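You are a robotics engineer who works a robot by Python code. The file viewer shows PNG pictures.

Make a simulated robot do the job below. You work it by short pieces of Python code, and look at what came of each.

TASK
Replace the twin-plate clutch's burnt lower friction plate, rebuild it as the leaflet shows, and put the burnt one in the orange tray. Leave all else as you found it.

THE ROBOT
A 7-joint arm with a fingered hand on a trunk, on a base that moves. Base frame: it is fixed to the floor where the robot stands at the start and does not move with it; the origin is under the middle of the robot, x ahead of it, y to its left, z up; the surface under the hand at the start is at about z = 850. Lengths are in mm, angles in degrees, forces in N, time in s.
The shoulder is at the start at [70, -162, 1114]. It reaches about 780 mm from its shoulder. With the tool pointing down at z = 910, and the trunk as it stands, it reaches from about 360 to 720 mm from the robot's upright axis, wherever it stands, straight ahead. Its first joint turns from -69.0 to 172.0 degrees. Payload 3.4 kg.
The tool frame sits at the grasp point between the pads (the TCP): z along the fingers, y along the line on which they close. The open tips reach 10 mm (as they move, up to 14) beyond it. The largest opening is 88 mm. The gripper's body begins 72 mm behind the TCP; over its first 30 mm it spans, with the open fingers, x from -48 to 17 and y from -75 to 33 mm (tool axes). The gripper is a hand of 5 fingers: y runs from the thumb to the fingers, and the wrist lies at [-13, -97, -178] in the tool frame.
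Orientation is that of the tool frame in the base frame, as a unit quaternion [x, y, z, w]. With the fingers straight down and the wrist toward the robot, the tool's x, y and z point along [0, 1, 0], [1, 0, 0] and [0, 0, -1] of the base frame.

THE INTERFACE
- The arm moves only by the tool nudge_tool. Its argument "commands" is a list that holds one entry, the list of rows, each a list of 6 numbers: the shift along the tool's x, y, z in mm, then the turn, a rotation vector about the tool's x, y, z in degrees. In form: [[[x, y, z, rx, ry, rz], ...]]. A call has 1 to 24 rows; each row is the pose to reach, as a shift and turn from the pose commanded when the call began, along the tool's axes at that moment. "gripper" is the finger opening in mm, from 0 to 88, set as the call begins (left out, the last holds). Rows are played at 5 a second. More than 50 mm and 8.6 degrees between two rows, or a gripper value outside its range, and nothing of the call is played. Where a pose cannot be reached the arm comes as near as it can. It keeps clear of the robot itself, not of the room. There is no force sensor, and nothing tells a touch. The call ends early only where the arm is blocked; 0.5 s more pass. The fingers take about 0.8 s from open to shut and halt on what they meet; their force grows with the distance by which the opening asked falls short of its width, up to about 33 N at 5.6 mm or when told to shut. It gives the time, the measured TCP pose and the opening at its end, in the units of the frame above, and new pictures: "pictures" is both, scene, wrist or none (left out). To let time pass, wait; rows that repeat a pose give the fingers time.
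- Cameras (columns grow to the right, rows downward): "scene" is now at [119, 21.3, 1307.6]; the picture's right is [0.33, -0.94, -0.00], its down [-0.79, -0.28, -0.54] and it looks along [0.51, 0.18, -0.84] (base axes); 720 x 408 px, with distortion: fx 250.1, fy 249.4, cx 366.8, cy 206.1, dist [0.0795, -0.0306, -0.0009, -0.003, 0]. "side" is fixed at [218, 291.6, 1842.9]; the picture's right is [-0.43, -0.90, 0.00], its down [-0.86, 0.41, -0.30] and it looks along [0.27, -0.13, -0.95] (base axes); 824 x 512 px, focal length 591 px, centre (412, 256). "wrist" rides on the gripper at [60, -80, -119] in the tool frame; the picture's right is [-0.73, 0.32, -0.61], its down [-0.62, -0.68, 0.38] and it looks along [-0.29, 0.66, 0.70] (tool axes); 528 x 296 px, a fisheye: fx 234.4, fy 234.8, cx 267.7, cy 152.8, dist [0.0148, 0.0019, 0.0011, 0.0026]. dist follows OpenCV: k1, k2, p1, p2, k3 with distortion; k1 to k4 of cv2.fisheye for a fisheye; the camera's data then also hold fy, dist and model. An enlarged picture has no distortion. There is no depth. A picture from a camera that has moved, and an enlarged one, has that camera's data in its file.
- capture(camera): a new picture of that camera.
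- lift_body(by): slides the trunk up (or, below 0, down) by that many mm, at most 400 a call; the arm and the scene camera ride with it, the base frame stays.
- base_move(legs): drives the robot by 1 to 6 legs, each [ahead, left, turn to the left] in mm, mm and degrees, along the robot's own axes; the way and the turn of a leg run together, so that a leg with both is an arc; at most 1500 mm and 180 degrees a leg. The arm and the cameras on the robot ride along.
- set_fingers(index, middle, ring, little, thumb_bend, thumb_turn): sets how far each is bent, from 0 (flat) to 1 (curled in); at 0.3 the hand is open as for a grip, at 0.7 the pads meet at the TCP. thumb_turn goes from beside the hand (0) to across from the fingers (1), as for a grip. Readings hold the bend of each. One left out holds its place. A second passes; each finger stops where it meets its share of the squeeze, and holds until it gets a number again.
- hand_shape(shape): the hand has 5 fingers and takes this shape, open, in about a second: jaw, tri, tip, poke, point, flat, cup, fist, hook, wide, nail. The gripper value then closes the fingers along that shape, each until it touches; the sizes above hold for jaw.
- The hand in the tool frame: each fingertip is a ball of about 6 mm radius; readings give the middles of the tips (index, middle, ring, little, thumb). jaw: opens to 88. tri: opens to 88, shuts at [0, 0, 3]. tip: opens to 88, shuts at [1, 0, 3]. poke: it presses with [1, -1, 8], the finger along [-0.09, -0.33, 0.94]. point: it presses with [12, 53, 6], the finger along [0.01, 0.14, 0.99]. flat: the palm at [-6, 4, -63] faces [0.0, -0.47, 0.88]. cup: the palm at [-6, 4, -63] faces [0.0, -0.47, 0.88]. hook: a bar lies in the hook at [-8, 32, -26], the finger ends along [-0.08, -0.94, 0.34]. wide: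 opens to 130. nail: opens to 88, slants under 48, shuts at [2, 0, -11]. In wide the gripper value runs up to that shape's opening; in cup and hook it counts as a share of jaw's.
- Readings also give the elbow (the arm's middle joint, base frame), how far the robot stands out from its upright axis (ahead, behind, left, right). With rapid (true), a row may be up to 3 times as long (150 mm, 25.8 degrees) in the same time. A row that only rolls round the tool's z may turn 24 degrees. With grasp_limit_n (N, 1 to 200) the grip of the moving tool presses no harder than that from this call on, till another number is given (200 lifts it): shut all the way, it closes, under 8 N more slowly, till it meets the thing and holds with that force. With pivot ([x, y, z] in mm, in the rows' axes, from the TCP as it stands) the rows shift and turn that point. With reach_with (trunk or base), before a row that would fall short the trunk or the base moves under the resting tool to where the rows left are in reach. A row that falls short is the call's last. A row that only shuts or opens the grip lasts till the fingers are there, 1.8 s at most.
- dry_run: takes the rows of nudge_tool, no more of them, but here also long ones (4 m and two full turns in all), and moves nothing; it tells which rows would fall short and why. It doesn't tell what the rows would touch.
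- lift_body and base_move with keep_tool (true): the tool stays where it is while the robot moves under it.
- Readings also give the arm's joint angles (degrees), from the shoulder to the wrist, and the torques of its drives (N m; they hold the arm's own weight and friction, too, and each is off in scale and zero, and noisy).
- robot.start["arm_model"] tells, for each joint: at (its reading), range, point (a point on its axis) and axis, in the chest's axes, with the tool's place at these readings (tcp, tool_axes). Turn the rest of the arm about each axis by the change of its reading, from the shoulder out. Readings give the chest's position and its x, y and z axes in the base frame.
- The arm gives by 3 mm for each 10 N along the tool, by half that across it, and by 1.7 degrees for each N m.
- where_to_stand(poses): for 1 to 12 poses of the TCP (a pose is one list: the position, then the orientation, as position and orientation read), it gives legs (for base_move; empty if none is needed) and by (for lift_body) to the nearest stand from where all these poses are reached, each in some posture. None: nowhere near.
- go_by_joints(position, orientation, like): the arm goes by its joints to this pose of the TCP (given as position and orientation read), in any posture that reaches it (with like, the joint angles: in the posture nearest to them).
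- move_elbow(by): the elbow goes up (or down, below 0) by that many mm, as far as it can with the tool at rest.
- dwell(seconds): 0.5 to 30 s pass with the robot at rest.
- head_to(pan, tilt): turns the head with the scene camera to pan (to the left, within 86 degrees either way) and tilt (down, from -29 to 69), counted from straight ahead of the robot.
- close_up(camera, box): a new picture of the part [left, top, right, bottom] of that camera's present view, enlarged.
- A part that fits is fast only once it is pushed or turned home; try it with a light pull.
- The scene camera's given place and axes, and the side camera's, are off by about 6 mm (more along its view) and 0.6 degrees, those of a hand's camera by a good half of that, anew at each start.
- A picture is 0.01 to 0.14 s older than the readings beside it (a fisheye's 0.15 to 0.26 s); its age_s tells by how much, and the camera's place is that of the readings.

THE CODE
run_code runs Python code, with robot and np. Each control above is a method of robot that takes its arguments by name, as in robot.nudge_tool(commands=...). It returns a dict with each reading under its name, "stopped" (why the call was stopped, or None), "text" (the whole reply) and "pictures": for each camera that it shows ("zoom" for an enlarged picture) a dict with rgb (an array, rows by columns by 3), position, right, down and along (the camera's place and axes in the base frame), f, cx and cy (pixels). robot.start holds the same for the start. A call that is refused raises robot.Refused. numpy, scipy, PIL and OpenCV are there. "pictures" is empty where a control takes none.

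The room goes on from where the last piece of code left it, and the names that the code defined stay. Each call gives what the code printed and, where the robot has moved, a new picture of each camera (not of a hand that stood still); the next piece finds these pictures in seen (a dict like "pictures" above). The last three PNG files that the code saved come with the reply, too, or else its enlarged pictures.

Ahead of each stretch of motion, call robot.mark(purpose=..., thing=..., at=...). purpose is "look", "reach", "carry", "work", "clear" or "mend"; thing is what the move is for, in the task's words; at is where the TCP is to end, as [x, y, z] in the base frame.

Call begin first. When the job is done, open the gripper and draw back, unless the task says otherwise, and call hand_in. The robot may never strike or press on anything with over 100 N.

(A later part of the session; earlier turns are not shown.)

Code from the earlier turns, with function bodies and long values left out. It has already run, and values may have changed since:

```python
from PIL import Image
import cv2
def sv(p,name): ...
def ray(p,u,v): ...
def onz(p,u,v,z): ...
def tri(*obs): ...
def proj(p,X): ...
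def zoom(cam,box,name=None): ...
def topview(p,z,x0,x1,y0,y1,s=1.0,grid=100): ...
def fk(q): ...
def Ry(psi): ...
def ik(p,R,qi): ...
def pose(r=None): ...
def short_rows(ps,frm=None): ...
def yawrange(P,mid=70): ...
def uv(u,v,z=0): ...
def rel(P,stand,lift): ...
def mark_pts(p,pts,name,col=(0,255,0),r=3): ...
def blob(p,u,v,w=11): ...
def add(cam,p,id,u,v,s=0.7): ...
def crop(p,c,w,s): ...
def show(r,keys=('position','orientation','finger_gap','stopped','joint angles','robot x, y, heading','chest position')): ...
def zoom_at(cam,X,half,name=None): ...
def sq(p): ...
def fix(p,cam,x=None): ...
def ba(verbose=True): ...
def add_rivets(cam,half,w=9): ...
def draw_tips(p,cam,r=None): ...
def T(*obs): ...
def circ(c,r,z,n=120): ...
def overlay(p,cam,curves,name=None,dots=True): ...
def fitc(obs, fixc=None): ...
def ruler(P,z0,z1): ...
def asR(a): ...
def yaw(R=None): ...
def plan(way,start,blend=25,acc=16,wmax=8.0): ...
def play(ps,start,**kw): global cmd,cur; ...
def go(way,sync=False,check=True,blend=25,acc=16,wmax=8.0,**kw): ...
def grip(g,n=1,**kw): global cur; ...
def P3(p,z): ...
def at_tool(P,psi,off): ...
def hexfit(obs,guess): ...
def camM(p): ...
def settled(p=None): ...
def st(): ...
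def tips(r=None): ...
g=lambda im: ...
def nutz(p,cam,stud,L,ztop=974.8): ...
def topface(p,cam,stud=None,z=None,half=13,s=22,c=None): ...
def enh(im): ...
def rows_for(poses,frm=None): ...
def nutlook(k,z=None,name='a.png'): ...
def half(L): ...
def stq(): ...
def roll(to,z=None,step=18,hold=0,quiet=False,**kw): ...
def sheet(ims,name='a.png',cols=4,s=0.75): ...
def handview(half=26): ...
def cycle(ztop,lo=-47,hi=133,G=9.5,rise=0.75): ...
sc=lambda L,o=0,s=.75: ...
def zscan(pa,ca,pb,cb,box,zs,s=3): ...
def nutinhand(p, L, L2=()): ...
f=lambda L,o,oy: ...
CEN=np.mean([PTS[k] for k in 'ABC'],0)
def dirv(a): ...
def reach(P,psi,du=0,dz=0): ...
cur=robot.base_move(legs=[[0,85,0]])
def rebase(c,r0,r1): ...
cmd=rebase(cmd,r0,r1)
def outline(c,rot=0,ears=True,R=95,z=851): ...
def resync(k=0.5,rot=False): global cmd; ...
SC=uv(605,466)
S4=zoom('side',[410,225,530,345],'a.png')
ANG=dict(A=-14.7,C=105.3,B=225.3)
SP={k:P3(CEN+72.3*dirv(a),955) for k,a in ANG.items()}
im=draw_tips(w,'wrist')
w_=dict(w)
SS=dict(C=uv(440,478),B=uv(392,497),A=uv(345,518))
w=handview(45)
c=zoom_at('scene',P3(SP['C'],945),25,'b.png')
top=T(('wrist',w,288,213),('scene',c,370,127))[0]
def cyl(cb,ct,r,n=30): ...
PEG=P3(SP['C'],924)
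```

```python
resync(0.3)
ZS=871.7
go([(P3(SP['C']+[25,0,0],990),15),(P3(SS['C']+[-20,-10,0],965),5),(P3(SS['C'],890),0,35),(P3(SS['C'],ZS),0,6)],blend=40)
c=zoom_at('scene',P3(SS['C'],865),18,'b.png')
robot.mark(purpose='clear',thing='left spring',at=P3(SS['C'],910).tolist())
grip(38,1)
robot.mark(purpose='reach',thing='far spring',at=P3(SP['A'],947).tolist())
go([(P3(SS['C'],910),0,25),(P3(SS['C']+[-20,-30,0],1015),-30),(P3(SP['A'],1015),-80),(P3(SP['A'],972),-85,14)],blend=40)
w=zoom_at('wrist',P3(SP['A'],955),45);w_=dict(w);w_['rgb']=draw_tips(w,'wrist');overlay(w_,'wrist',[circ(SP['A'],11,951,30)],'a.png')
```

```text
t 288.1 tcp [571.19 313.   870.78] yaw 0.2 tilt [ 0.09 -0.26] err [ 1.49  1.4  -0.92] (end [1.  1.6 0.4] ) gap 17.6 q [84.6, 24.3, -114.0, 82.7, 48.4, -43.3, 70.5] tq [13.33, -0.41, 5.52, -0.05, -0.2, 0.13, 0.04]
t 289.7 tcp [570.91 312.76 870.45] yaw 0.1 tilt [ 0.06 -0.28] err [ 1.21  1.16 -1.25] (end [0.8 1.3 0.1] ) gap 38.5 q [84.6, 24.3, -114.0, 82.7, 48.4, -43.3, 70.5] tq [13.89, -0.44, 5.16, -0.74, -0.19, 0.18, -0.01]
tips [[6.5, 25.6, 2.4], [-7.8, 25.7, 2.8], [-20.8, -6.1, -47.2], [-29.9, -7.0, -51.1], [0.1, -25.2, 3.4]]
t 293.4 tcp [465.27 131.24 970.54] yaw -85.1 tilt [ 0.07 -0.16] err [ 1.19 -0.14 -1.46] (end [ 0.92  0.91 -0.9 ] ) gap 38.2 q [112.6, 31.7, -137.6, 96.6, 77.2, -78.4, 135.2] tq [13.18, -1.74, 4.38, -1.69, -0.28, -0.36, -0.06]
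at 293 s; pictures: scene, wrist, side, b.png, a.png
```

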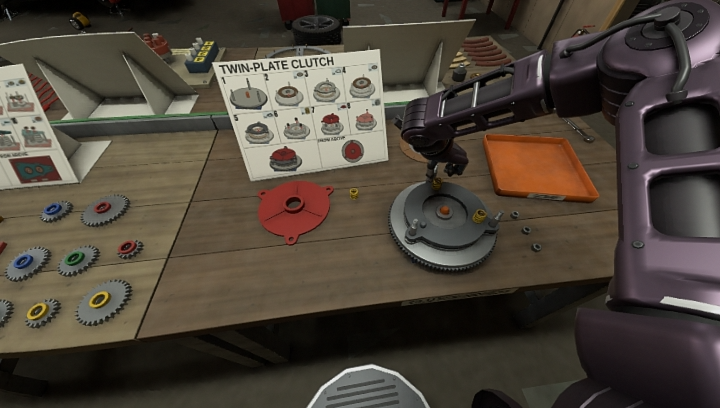

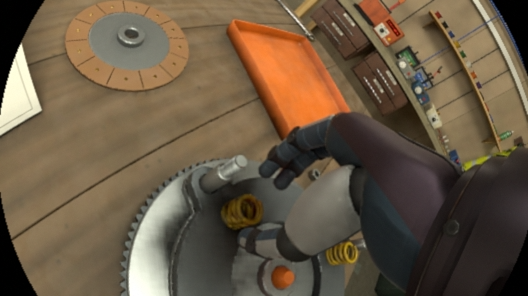

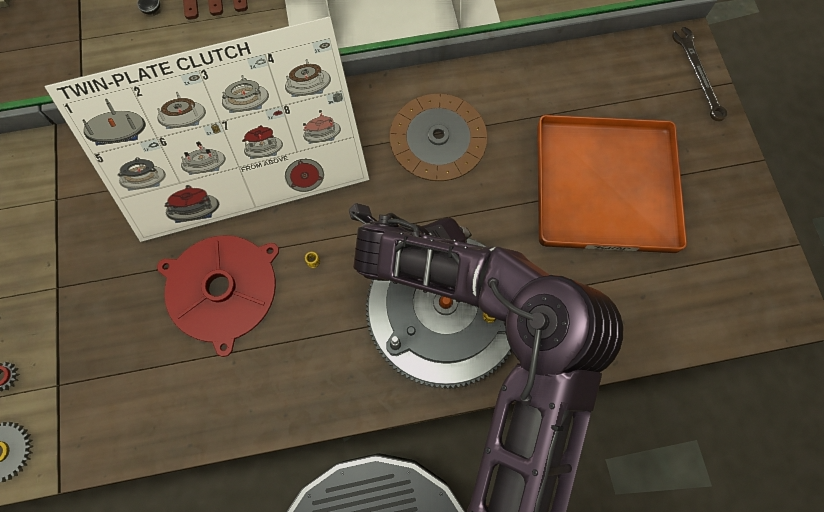

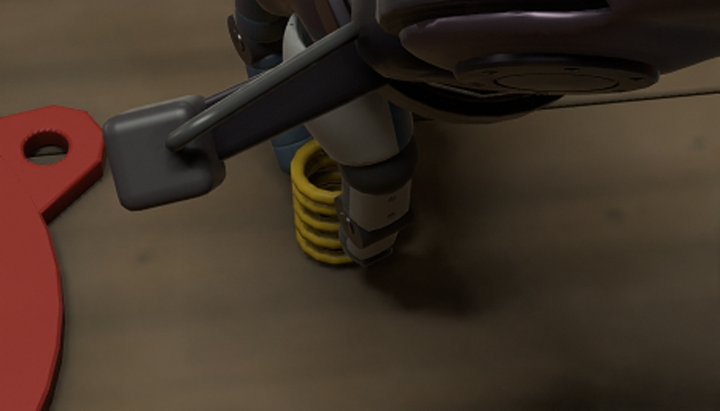

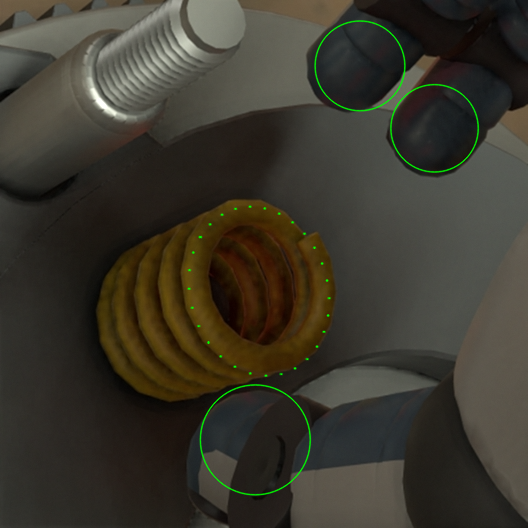

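```python
resync(0.3)
go([(P3(SP['A'],947.5),-85,8)])
grip(16,1,grasp_limit_n=5)
robot.mark(purpose='carry',thing='far spring',at=P3(SS['B'],ZS).tolist())
go([(P3(SP['A'],968),-85,8),(P3(SP['A'],1010),-80,25),(P3(SS['B']+[-15,-15,0],1000),-20),(P3(SS['B'],890),-10,35),(P3(SS['B'],ZS+.5),-10,6)],blend=30)
w=handview(45);Image.fromarray(draw_tips(w,'wrist')).save('a.png')
```

```text
t 294.7 tcp [464.98 132.91 947.41] yaw -85.1 tilt [ 0.11 -0.23] err [ 0.9   1.52 -0.09] (end [0.12 0.11 0.3 ] ) gap 38.2 q [109.7, 30.5, -138.9, 95.4, 75.6, -76.2, 137.2] tq [13.14, -1.89, 3.94, -1.48, -0.21, -0.41, 0.01]
t 296.4 tcp [464.88 133.01 947.61] yaw -85.1 tilt [ 0.11 -0.23] err [0.8  1.63 0.11] (end [0.02 0.11 0.5 ] ) gap 18.8 q [109.7, 30.5, -138.9, 95.4, 75.6, -76.2, 137.2] tq [12.86, -1.95, 3.96, -1.62, -0.2, -0.33, -0.02]
tips [[6.6, 14.1, 2.6], [-6.7, 15.4, 2.2], [-21.4, -6.4, -50.4], [-30.5, -6.2, -56.5], [-0.5, -14.8, 1.6]]
t 300.8 tcp [578.11 257.87 872.17] yaw -10.1 tilt [ 0.05 -0.34] err [ 1.55 -2.59 -0.03] (end [ 2.34 -1.76  0.9 ] ) gap 17.2 q [90.4, 24.8, -124.1, 79.7, 51.8, -40.1, 80.3] tq [13.83, -0.93, 5.25, -1.22, -0.23, 0.11, 0.01]
at 301 s; pictures: scene, wrist, side, a.png
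```

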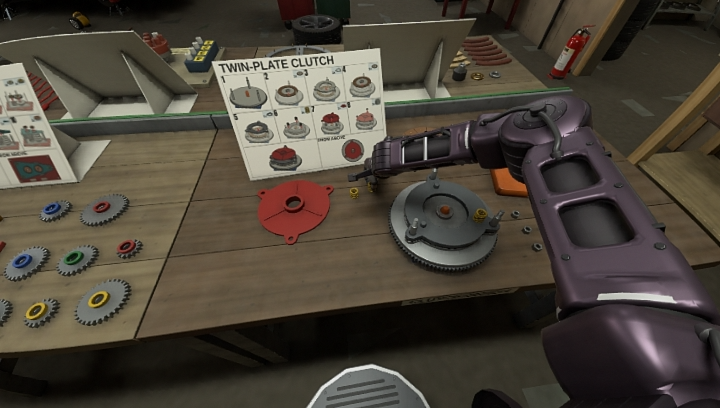

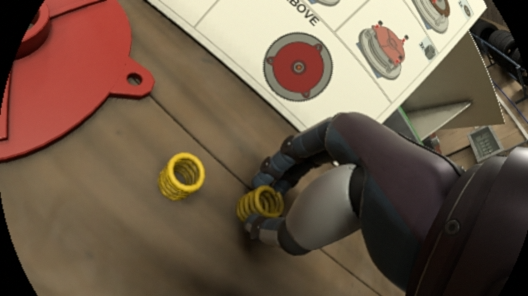

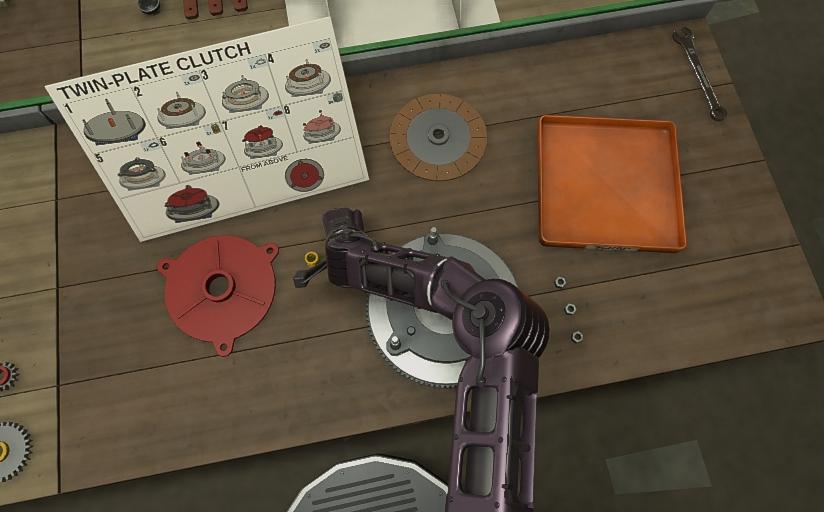

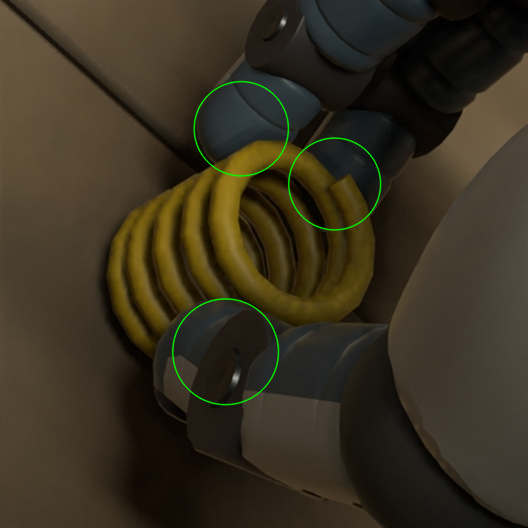

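```python
robot.mark(purpose='clear',thing='far spring',at=P3(SS['B'],910).tolist())
grip(38,1)
robot.mark(purpose='reach',thing='near right spring',at=P3(SP['B'],947).tolist())
go([(P3(SS['B'],910),-10,25),(P3(SS['B']+[-20,-20,0],1015),20),(P3(SP['B'],1015),105),(P3(SP['B'],972),110,14)],blend=40)
w=zoom_at('wrist',P3(SP['B'],955),45);w_=dict(w);w_['rgb']=draw_tips(w,'wrist');overlay(w_,'wrist',[circ(SP['B'],11,951,30)],'a.png')
```

```text
t 302.3 tcp [578.09 258.09 872.14] yaw -10.1 tilt [ 0.04 -0.33] err [ 1.53 -2.37 -0.06] (end [ 2.24 -1.46  0.9 ] ) gap 37.6 q [90.4, 24.7, -124.1, 79.7, 51.8, -40.1, 80.3] tq [14.15, -0.61, 5.12, -1.35, -0.18, 0.09, -0.05]
tips [[8.0, 24.5, 3.4], [-7.3, 25.2, 3.1], [-21.0, -5.9, -47.2], [-31.0, -6.7, -52.0], [0.3, -25.8, 2.6]]
t 307.0 tcp [343.71  99.91 973.01] yaw 110.0 tilt [-0.09 -0.13] err [0.42 1.57 1.01] (end [0.61 1.26 1.5 ] ) gap 37.6 q [111.9, 57.4, -136.8, 80.7, 142.4, -80.9, -119.8] tq [9.86, -4.41, 4.9, -1.54, 0.53, -0.16, -0.02]
at 307 s; pictures: scene, wrist, side, a.png
```

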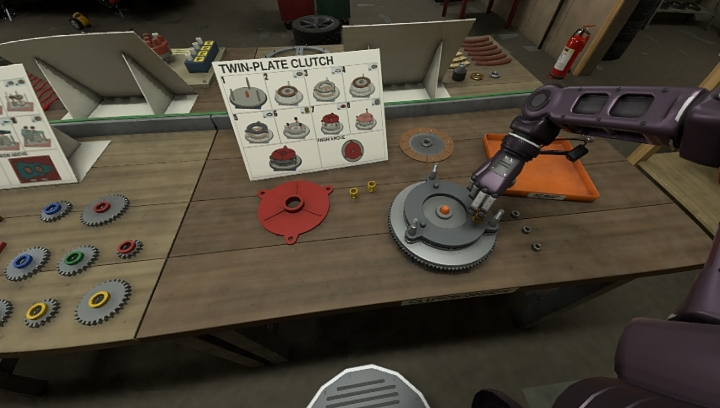

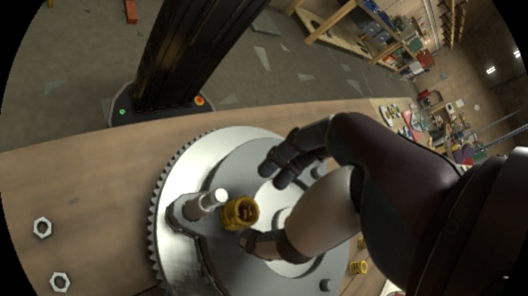

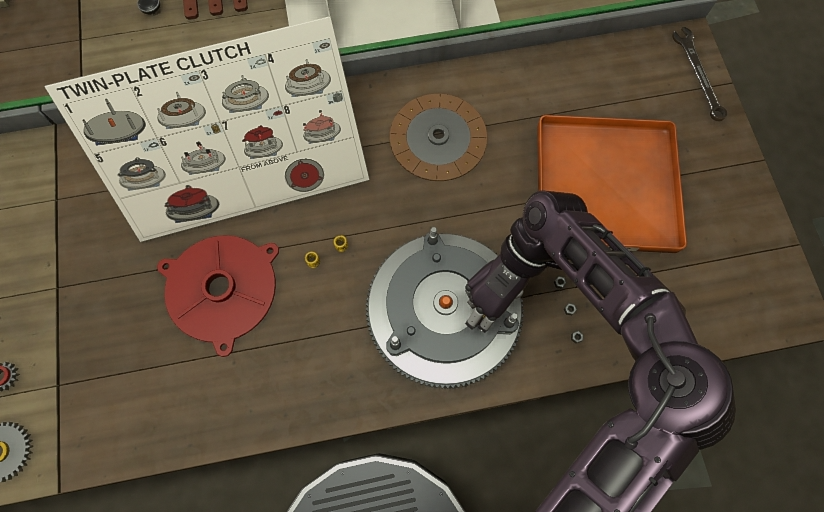

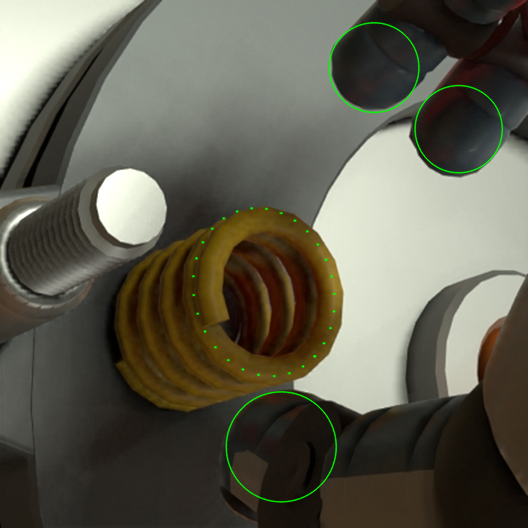

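```python
resync(0.3)
go([(P3(SP['B'],947),110,8)])
grip(16,1,grasp_limit_n=5)
robot.mark(purpose='carry',thing='near right spring',at=P3(SS['A'],ZS).tolist())
go([(P3(SP['B'],968),110,8),(P3(SP['B']+[10,5,0],1012),100,25),(P3(SS['A']+[-15,-5,0],1010),-10),(P3(SS['A'],960),-20),(P3(SS['A'],890),-20,35),(P3(SS['A'],ZS+.3),-20,6)],blend=30)
w=handview(45);Image.fromarray(draw_tips(w,'wrist')).save('a.png')
S5=zoom('side',[365,220,530,385],'b.png')
```

```text
t 308.1 tcp [343.36  98.09 948.14] yaw 110.1 tilt [-0.18 -0.14] err [ 0.07 -0.25  1.14] (end [-0.99  0.26 -0.4 ] ) gap 37.6 q [104.7, 58.0, -131.7, 79.2, 139.6, -79.4, -120.5] tq [10.14, -3.24, 4.86, -1.24, 0.42, -0.23, -0.02]
t 309.3 tcp [343.37  98.04 948.23] yaw 110.1 tilt [-0.13 -0.17] err [ 0.09 -0.3   1.23] (end [-0.99  0.26 -0.2 ] ) gap 18.6 q [104.8, 58.0, -131.7, 79.2, 139.6, -79.4, -120.5] tq [9.87, -2.76, 4.62, -1.26, 0.46, -0.3, -0.01]
tips [[7.4, 15.3, 3.9], [-6.4, 14.0, 3.3], [-20.6, -6.4, -50.5], [-30.9, -7.1, -54.7], [0.3, -15.2, 1.8]]
t 315.7 tcp [587.03 209.88 872.95] yaw -19.9 tilt [ 0.08 -0.27] err [1.42 0.07 0.95] (end [ 0.19 -0.31 -0.1 ] ) gap 17.2 q [89.1, 26.8, -123.1, 74.2, 54.2, -42.0, 81.4] tq [14.36, -0.54, 4.69, -1.35, -0.2, 0.06, -0.01]
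at 316 s; pictures: scene, wrist, side, a.png, b.png
```

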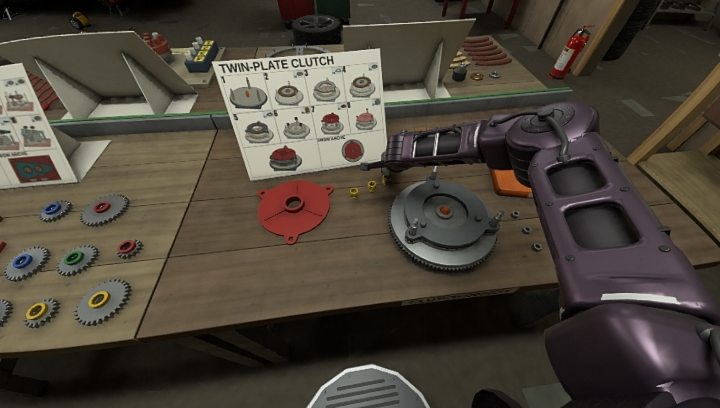

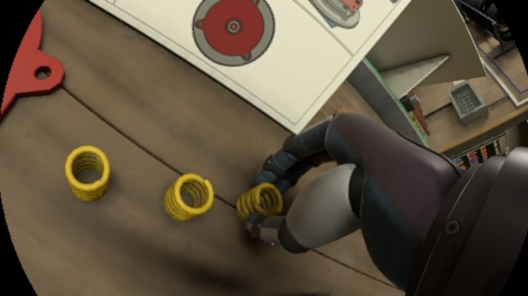

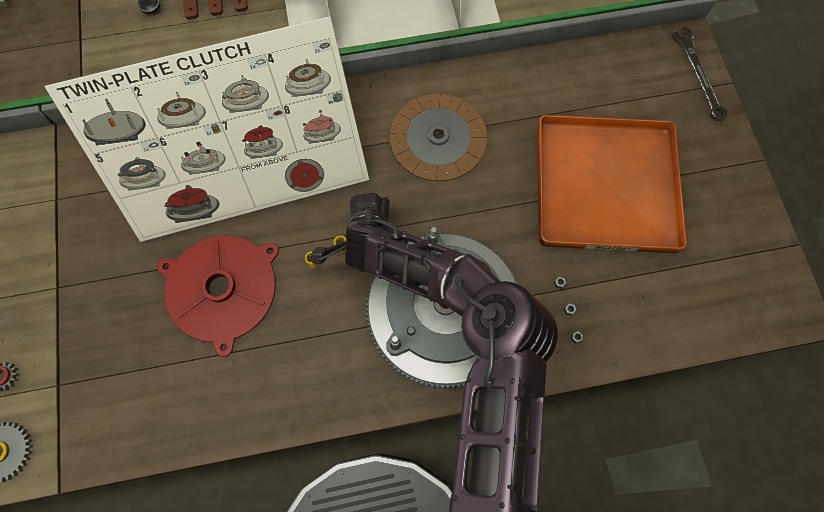

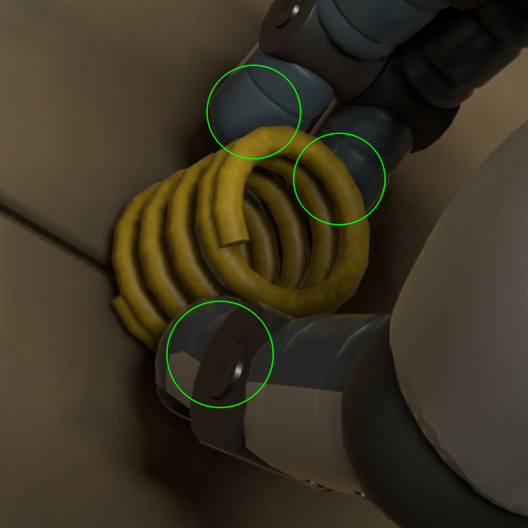

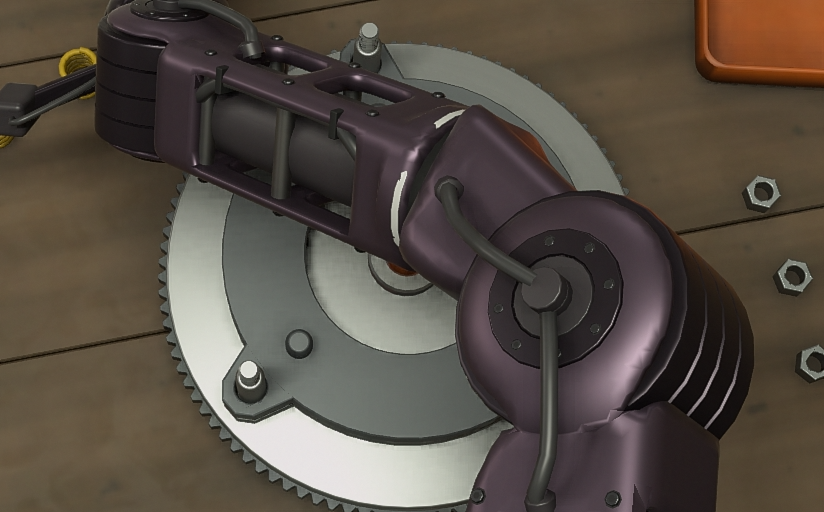

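```python
robot.mark(purpose='clear',thing='near right spring',at=P3(SS['A'],910).tolist())
grip(38,1)
C5=zoom_at('scene',P3(CEN,920),42)
C6=zoom_at('scene',P3(CEN+100*dirv(130),912),18)
up=lambda im,s=2:cv2.resize(im,None,fx=s,fy=s,interpolation=cv2.INTER_CUBIC)
Image.fromarray(up(g(C5['rgb']))).save('a.png');Image.fromarray(up(g(C6['rgb']))).save('b.png')
```

```text
t 317.2 tcp [587.01 209.8  872.93] yaw -19.9 tilt [ 0.06 -0.27] err [ 1.4  -0.01  0.93] (end [ 0.19 -0.41 -0.1 ] ) gap 37.4 q [89.2, 26.8, -123.1, 74.3, 54.2, -42.0, 81.4] tq [14.32, -0.58, 4.98, -1.16, -0.19, 0.08, -0.01]
tips [[6.6, 24.8, 4.5], [-8.0, 24.9, 3.4], [-20.8, -5.1, -47.8], [-31.0, -5.9, -54.4], [-0.2, -26.0, 3.6]]
at 317 s; pictures: scene, wrist, side, a.png, b.png
```

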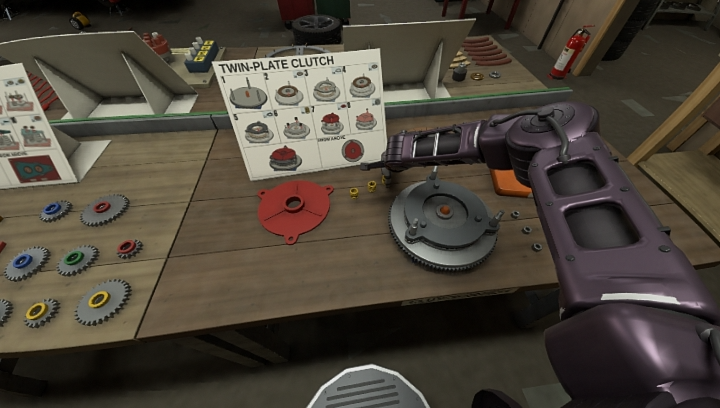

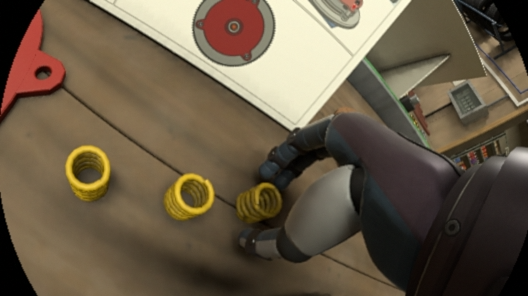

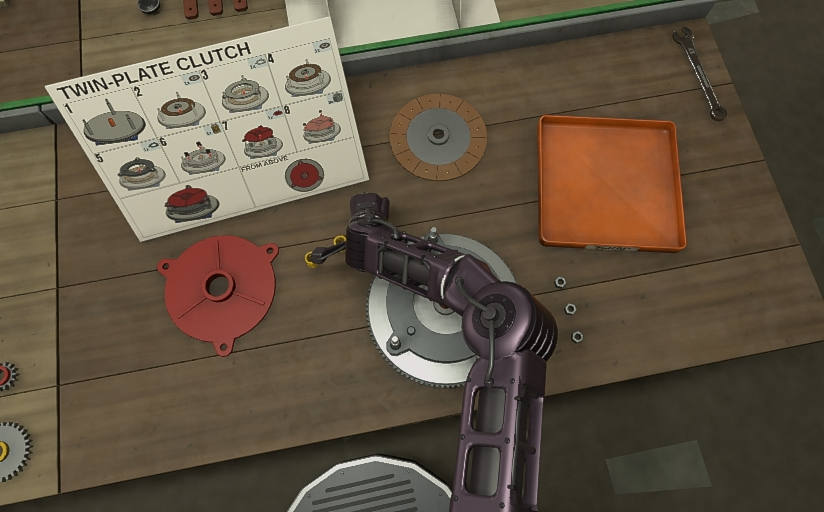

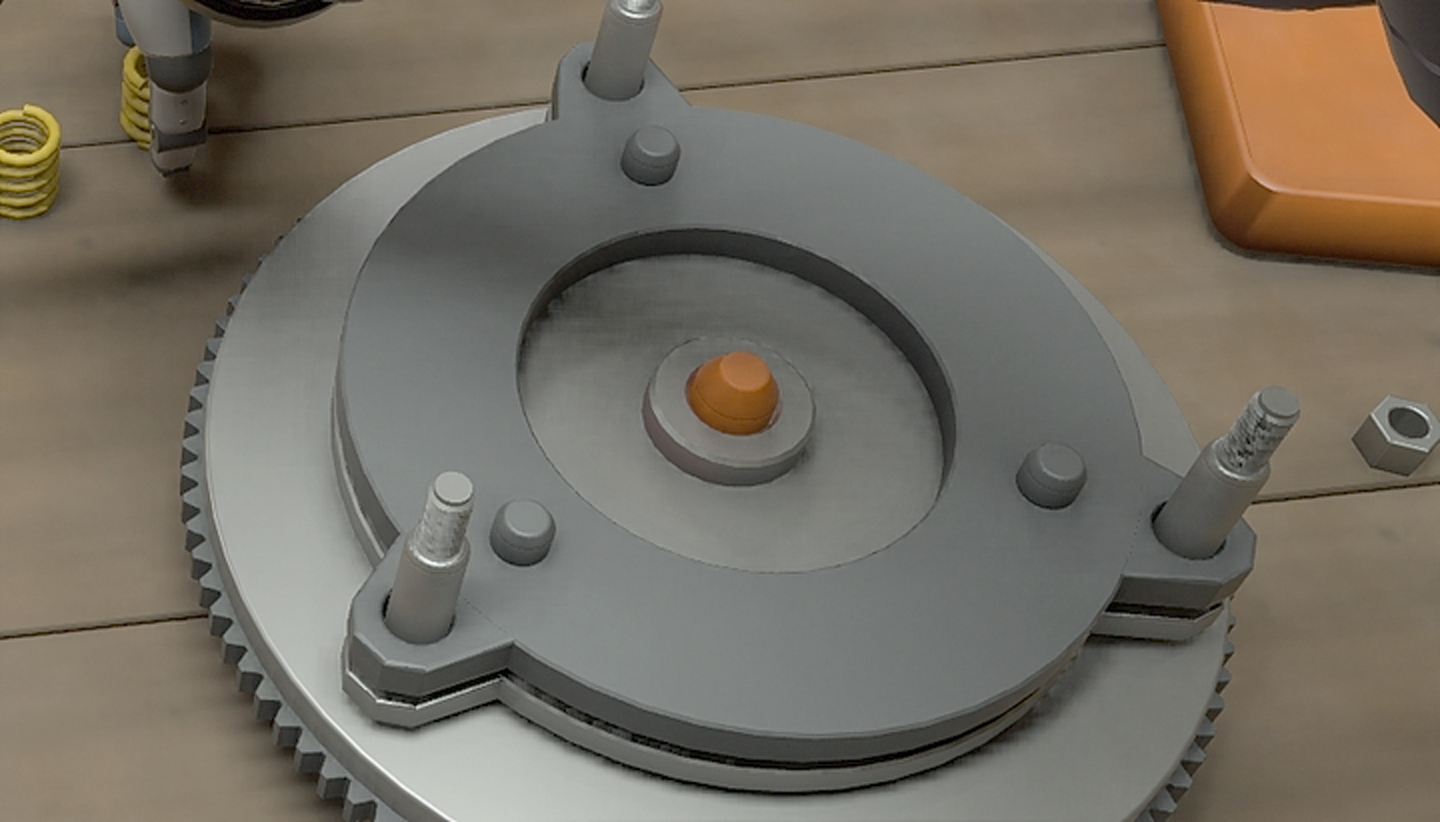

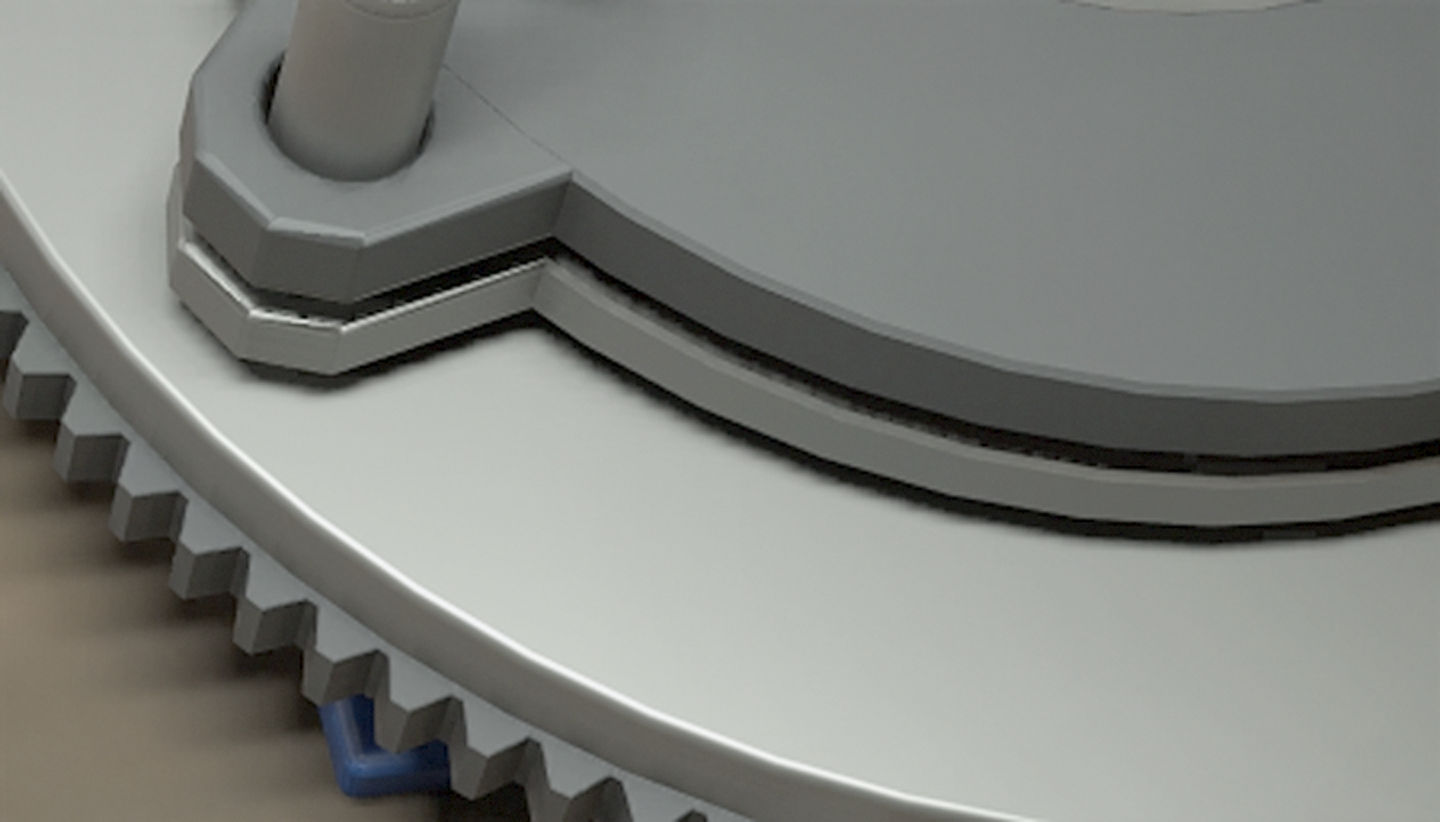

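```python
h2=lambda L:[(a/2,b/2) for a,b in L]
print('ring outer',fitc([('scene',C5,h2([(340,360),(420,188),(900,162),(1110,360),(780,735),(620,703),(1030,675)])),('side',S4,[(562,330),(130,143),(450,150)])],CEN))
print('ring inner',fitc([('scene',C5,h2([(517,370),(700,228),(956,430),(780,572)])),('side',S4,[(169,322),(308,192),(450,330),(310,465)])],CEN))
print('hub',fitc([('scene',C5,h2([(650,395),(815,410),(740,468)])),('side',S4,[(258,328),(360,328),(309,279),(309,378)])],CEN))
print('pin top',T(('scene',C5,743/2,370/2),('side',S4,311,322)))
print('pegC top',T(('scene',C5,527/2,520/2),('side',S5,299,341)))
def z_at_r(p,cam,u,v,r):
    o,d=ray(fix(p,cam),u,v);a=d[0]**2+d[1]**2;e=o[:2]-CEN[:2];b=2*e@d[:2];c=e@e-r*r;t=(-b-np.sqrt(b*b-4*a*c))/(2*a);return round((o+t*d)[2],1)
print([z_at_r(C6,'scene',1200/2,v/2,94) for v in (398,452,474,524,540)])
def z_at_r_far(p,cam,u,v,r):
    o,d=ray(fix(p,cam),u,v);a=d[0]**2+d[1]**2;e=o[:2]-CEN[:2];b=2*e@d[:2];c=e@e-r*r;t=(-b+np.sqrt(b*b-4*a*c))/(2*a);return round((o+t*d)[2],1)
print([z_at_r_far(C5,'scene',350,v/2,52) for v in (228,253)],[z_at_r(C5,'scene',370,v/2,19.5) for v in (468,486)])
print('fly',fitc([('scene',C5,h2([(207,450),(300,226),(250,622),(420,818),(1150,780),(1130,338)])),('side',S5,[(169,260),(410,492),(250,440),(430,45)])],CEN))
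```

```text
ring outer (array([925.17,  94.35]), np.float64(5.930073615803508))
ring inner (array([926.07,  52.18]), np.float64(0.5762219150890076))
hub (array([921.71,  19.36]), np.float64(0.6889495108487687))
pin top (array([394.  , 150.05, 934.67]), [0.23, 0.23])
pegC top (array([375.23, 220.39, 936.  ]), [0.18, 0.18])
[np.float64(924.4), np.float64(914.2), np.float64(909.9), np.float64(899.9), np.float64(896.6)]
[np.float64(926.2), np.float64(916.4)] [np.float64(921.4), np.float64(914.0)]
fly (array([894.42, 124.4 ]), np.float64(6.842272638885291))
at 317 s; pictures: none, as the robot has not moved
```

```python
GA=45.3
GR=P3(CEN+73.8*dirv(GA),926.3)
robot.mark(purpose='clear',thing='near right spring',at=P3(SS['A'],915).tolist())
go([(P3(SS['A'],905),-20,25)],acc=20)
robot.mark(purpose='reach',thing='pressure ring',at=GR.tolist())
go([(P3(SS['A']+[-15,0,0],1005),0),(P3(GR,1000),GA),(P3(GR,945),GA,14)],blend=45,gripper=57)
w=zoom_at('wrist',P3(GR,926),60);w_=dict(w);w_['rgb']=draw_tips(w,'wrist');overlay(w_,'wrist',[circ(CEN,95,926,200),circ(CEN,52,926,120)],'a.png');print(cur['fingertips'])
```

```text
t 318.3 tcp [585.82 209.48 905.87] yaw -20.0 tilt [ 0.21 -0.2 ] err [ 0.22 -0.33  0.87] (end [-0.   -0.81  0.3 ] ) gap 37.5 q [93.2, 28.2, -123.0, 77.9, 56.9, -44.3, 80.1] tq [14.06, -1.26, 5.0, -1.66, -0.14, 0.08, -0.06]
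t 321.6 tcp [449.02 202.54 943.33] yaw 45.1 tilt [ 0.14 -0.32] err [ 2.97  0.35 -1.67] (end [ 2.45  0.51 -1.5 ] ) gap 58.0 q [96.6, 57.4, -116.3, 99.8, 107.5, -34.7, -28.8] tq [10.16, -2.02, 5.44, -0.4, 0.13, 0.42, 0.06]
[[6.8, 33.6, 3.9], [-7.5, 35.2, 3.1], [-21.2, -6.4, -46.5], [-30.3, -6.6, -52.4], [-0.2, -34.6, 2.9]]
at 322 s; pictures: scene, wrist, side, a.png
```

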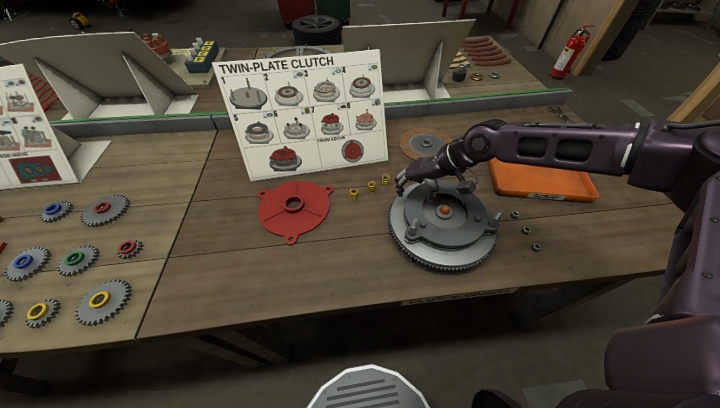

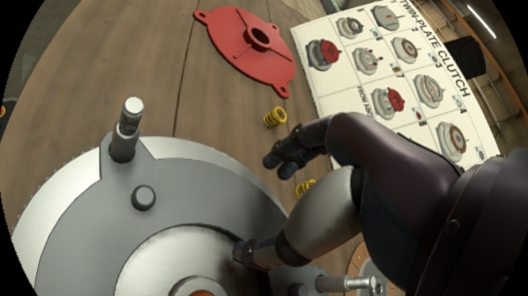

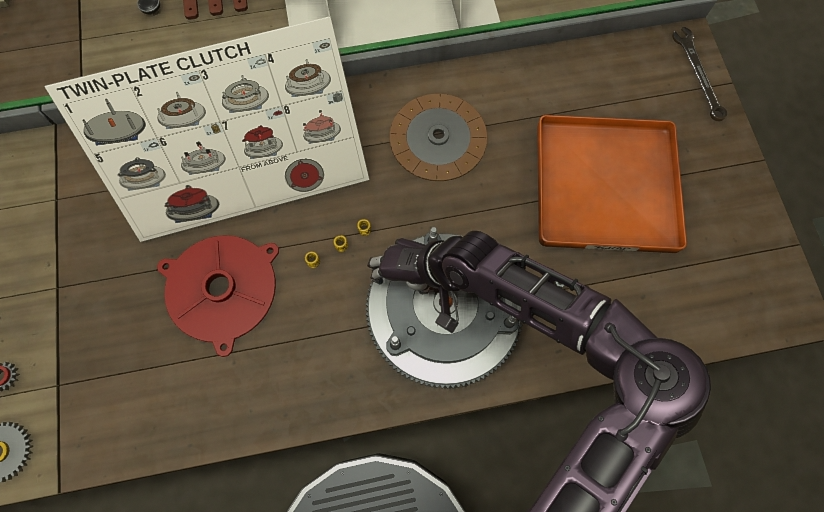

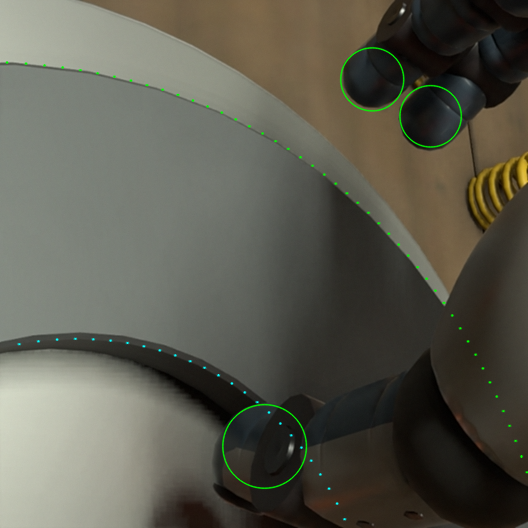

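```python
resync(0.7)
GR=P3(CEN+74.2*dirv(GA),926.5)
go([(GR,GA,7)])
grip(0,2,grasp_limit_n=200)
w=zoom_at('wrist',P3(GR,926),60);Image.fromarray(draw_tips(w,'wrist')).save('a.png');c=zoom_at('scene',P3(GR,926),22,'b.png')
```

```text
t 322.7 tcp [445.12 202.77 927.93] yaw 45.2 tilt [ 0.14 -0.35] err [-1.22  0.29  1.43] (end [-1.24  0.13  0.5 ] ) gap 58.0 q [95.0, 56.7, -118.0, 99.2, 107.3, -31.8, -29.8] tq [10.25, -1.54, 5.59, -0.36, 0.14, 0.42, 0.05]
t 324.7 tcp [444.71 202.86 928.25] yaw 45.2 tilt [ 0.1  -0.37] err [-1.63  0.39  1.75] (end [-1.64  0.23  0.8 ] ) gap 27.2 q [95.0, 56.7, -118.0, 99.3, 107.3, -31.9, -29.8] tq [11.38, -1.71, 6.23, -0.72, 0.21, 0.61, 0.0]
tips [[6.4, 23.6, 3.0], [-8.6, 23.3, 2.9], [-20.6, -6.4, -52.0], [-31.3, -6.0, -56.2], [0.1, -24.8, 2.7]]
at 325 s; pictures: scene, wrist, side, a.png, b.png
```

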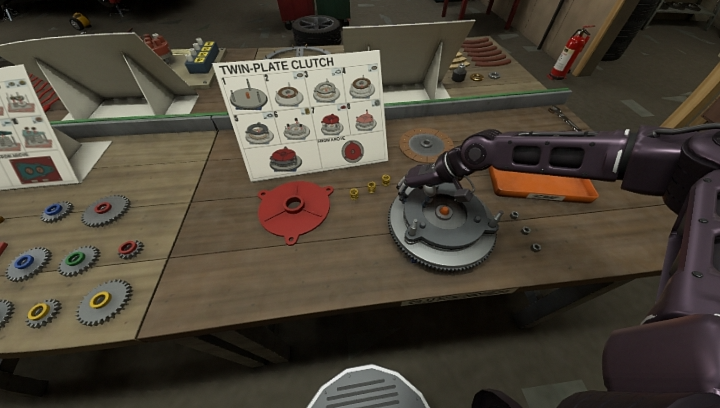

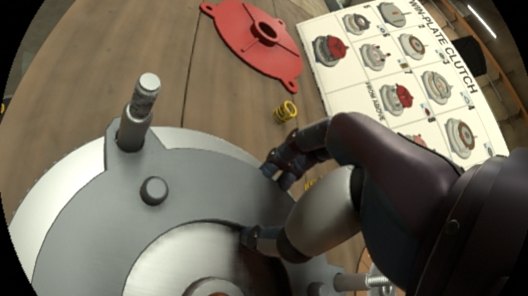

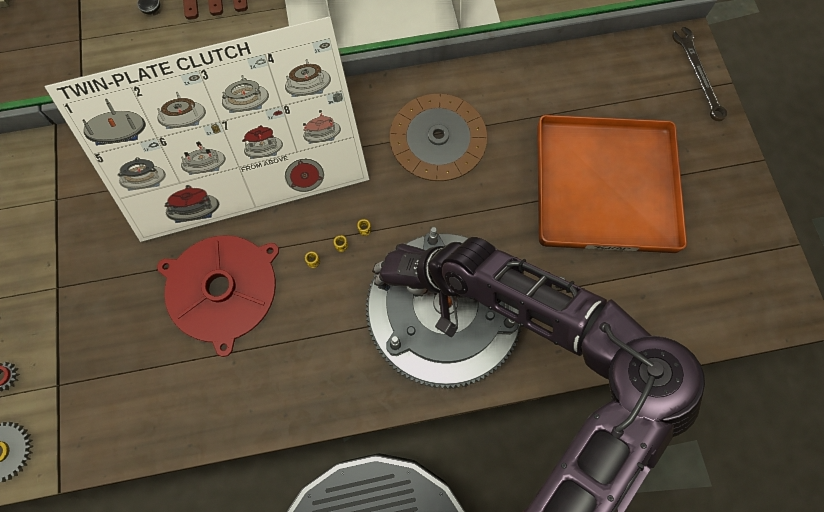

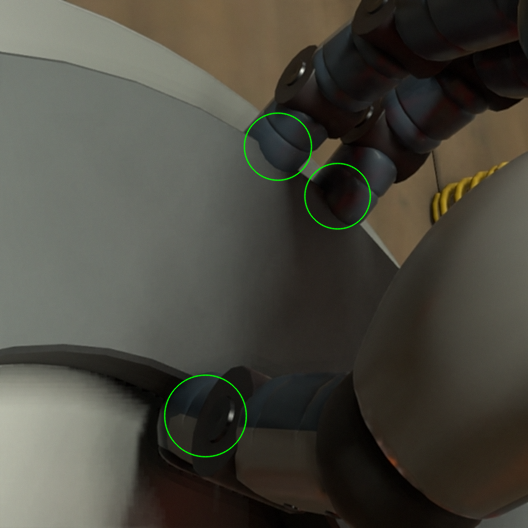

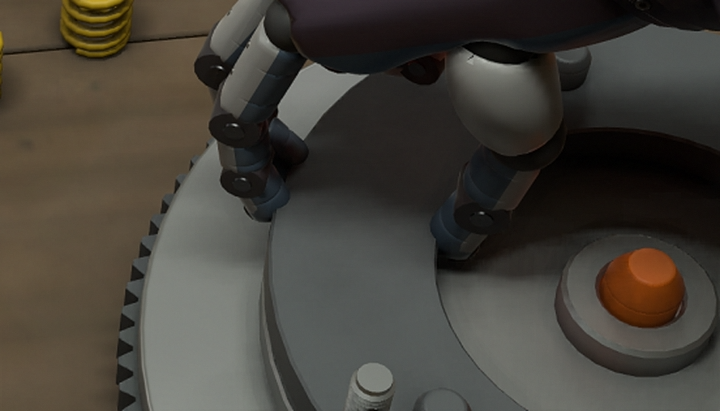

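```python
robot.mark(purpose='mend',thing='pressure ring',at=P3(GR,925).tolist())
z0=cmd[0][2]
play([(cmd[0],cmd[1]),(cmd[0]+[0.5,0,-1.5],cmd[1]),(cmd[0]+[0.8,0,-2.6],cmd[1])],cmd,gripper=49);st()
grip(0,2)
RG=settled()
w=zoom_at('wrist',P3(GR,926),60);Image.fromarray(draw_tips(w,'wrist')).save('a.png');c=zoom_at('scene',P3(GR,926),22,'b.png')
```

```text
t 326.2 tcp [445.98 203.41 924.09] yaw 45.2 tilt [ 0.12 -0.37] err [-1.16  0.94  0.19] (end [-1.14  0.43 -0.1 ] ) gap 49.3 q [94.6, 56.5, -117.9, 98.9, 107.4, -31.6, -30.0] tq [10.1, -1.65, 6.08, -0.56, 0.22, 0.41, -0.03]
t 327.7 tcp [448.07 200.9  925.38] yaw 44.9 tilt [ 0.18 -0.45] err [ 0.93 -1.57  1.48] (end [-0.24 -0.47  0.8 ] ) gap 27.0 q [94.6, 56.5, -117.9, 98.8, 107.2, -31.5, -29.7] tq [10.38, -2.15, 5.21, 0.65, 0.41, 0.09, -0.09]
tips [[8.1, 22.2, 2.8], [-4.8, 22.5, 2.2], [-21.2, -4.8, -50.7], [-29.9, -6.2, -55.9], [0.5, -25.4, 1.9]]
at 328 s; pictures: scene, wrist, side, a.png, b.png
```

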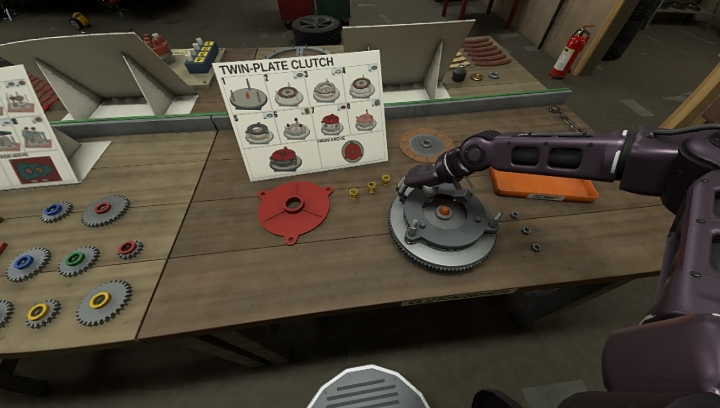

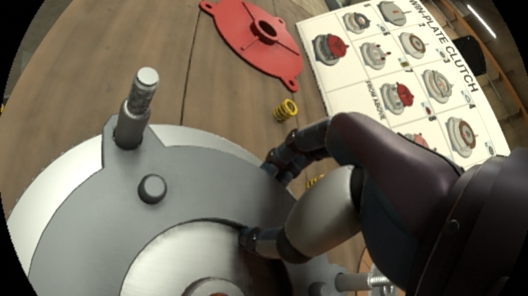

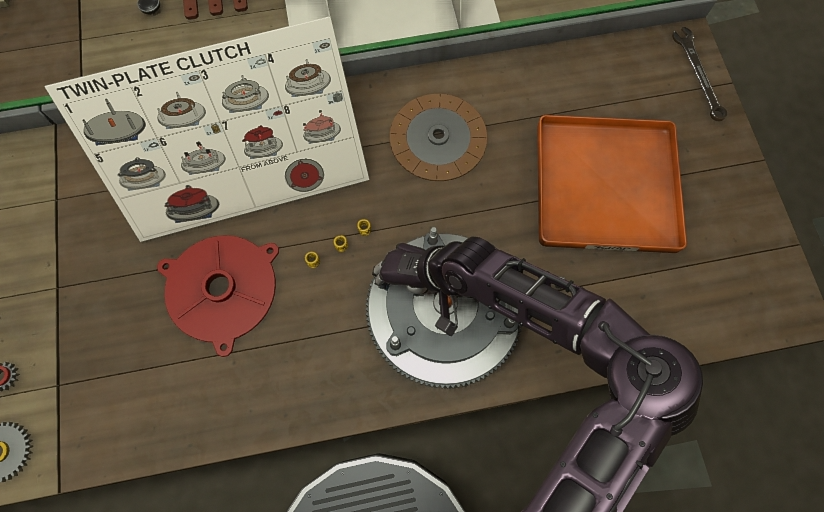

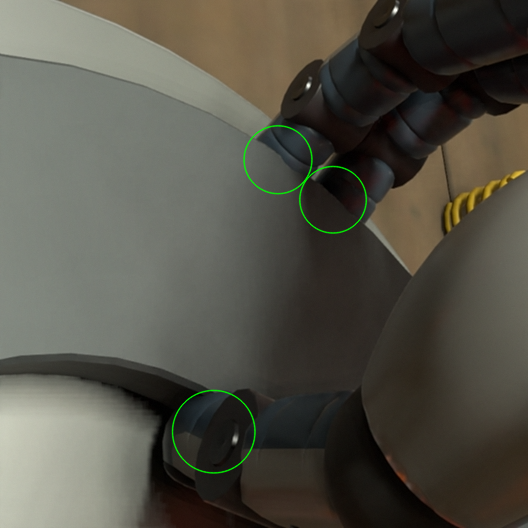

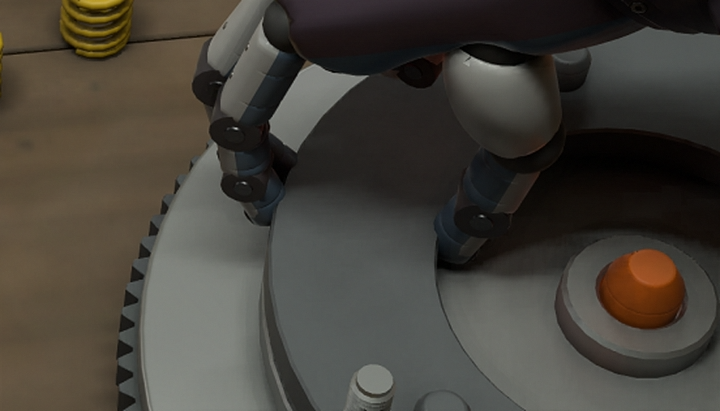

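```python
robot.mark(purpose='carry',thing='pressure ring',at=P3(uv(722,292)+74*dirv(GA),860).tolist())
go([(cmd[0]+[0,0,17],cmd[1],4)]);print(cur['fingertips'])
c=zoom_at('scene',P3(CEN,935),42);s_=zoom('side',[365,220,530,385],'b.png');Image.fromarray(up(g(c['rgb']))).save('a.png')
```

```text
t 329.2 tcp [446.38 201.81 936.79] yaw 45.2 tilt [ 0.37 -0.08] err [-0.76 -0.66 -4.11] (end [-1.24 -1.17 -4.7 ] ) gap 25.8 q [95.8, 57.7, -117.0, 100.1, 107.4, -33.0, -29.5] tq [15.36, -1.96, 10.11, -0.44, 0.67, 1.09, 0.13]
[[8.1, 22.2, 2.8], [-6.2, 21.8, 2.7], [-21.2, -4.2, -54.7], [-31.0, -4.2, -58.3], [1.0, -25.7, 3.1]]
at 329 s; pictures: scene, wrist, side, b.png, a.png
```

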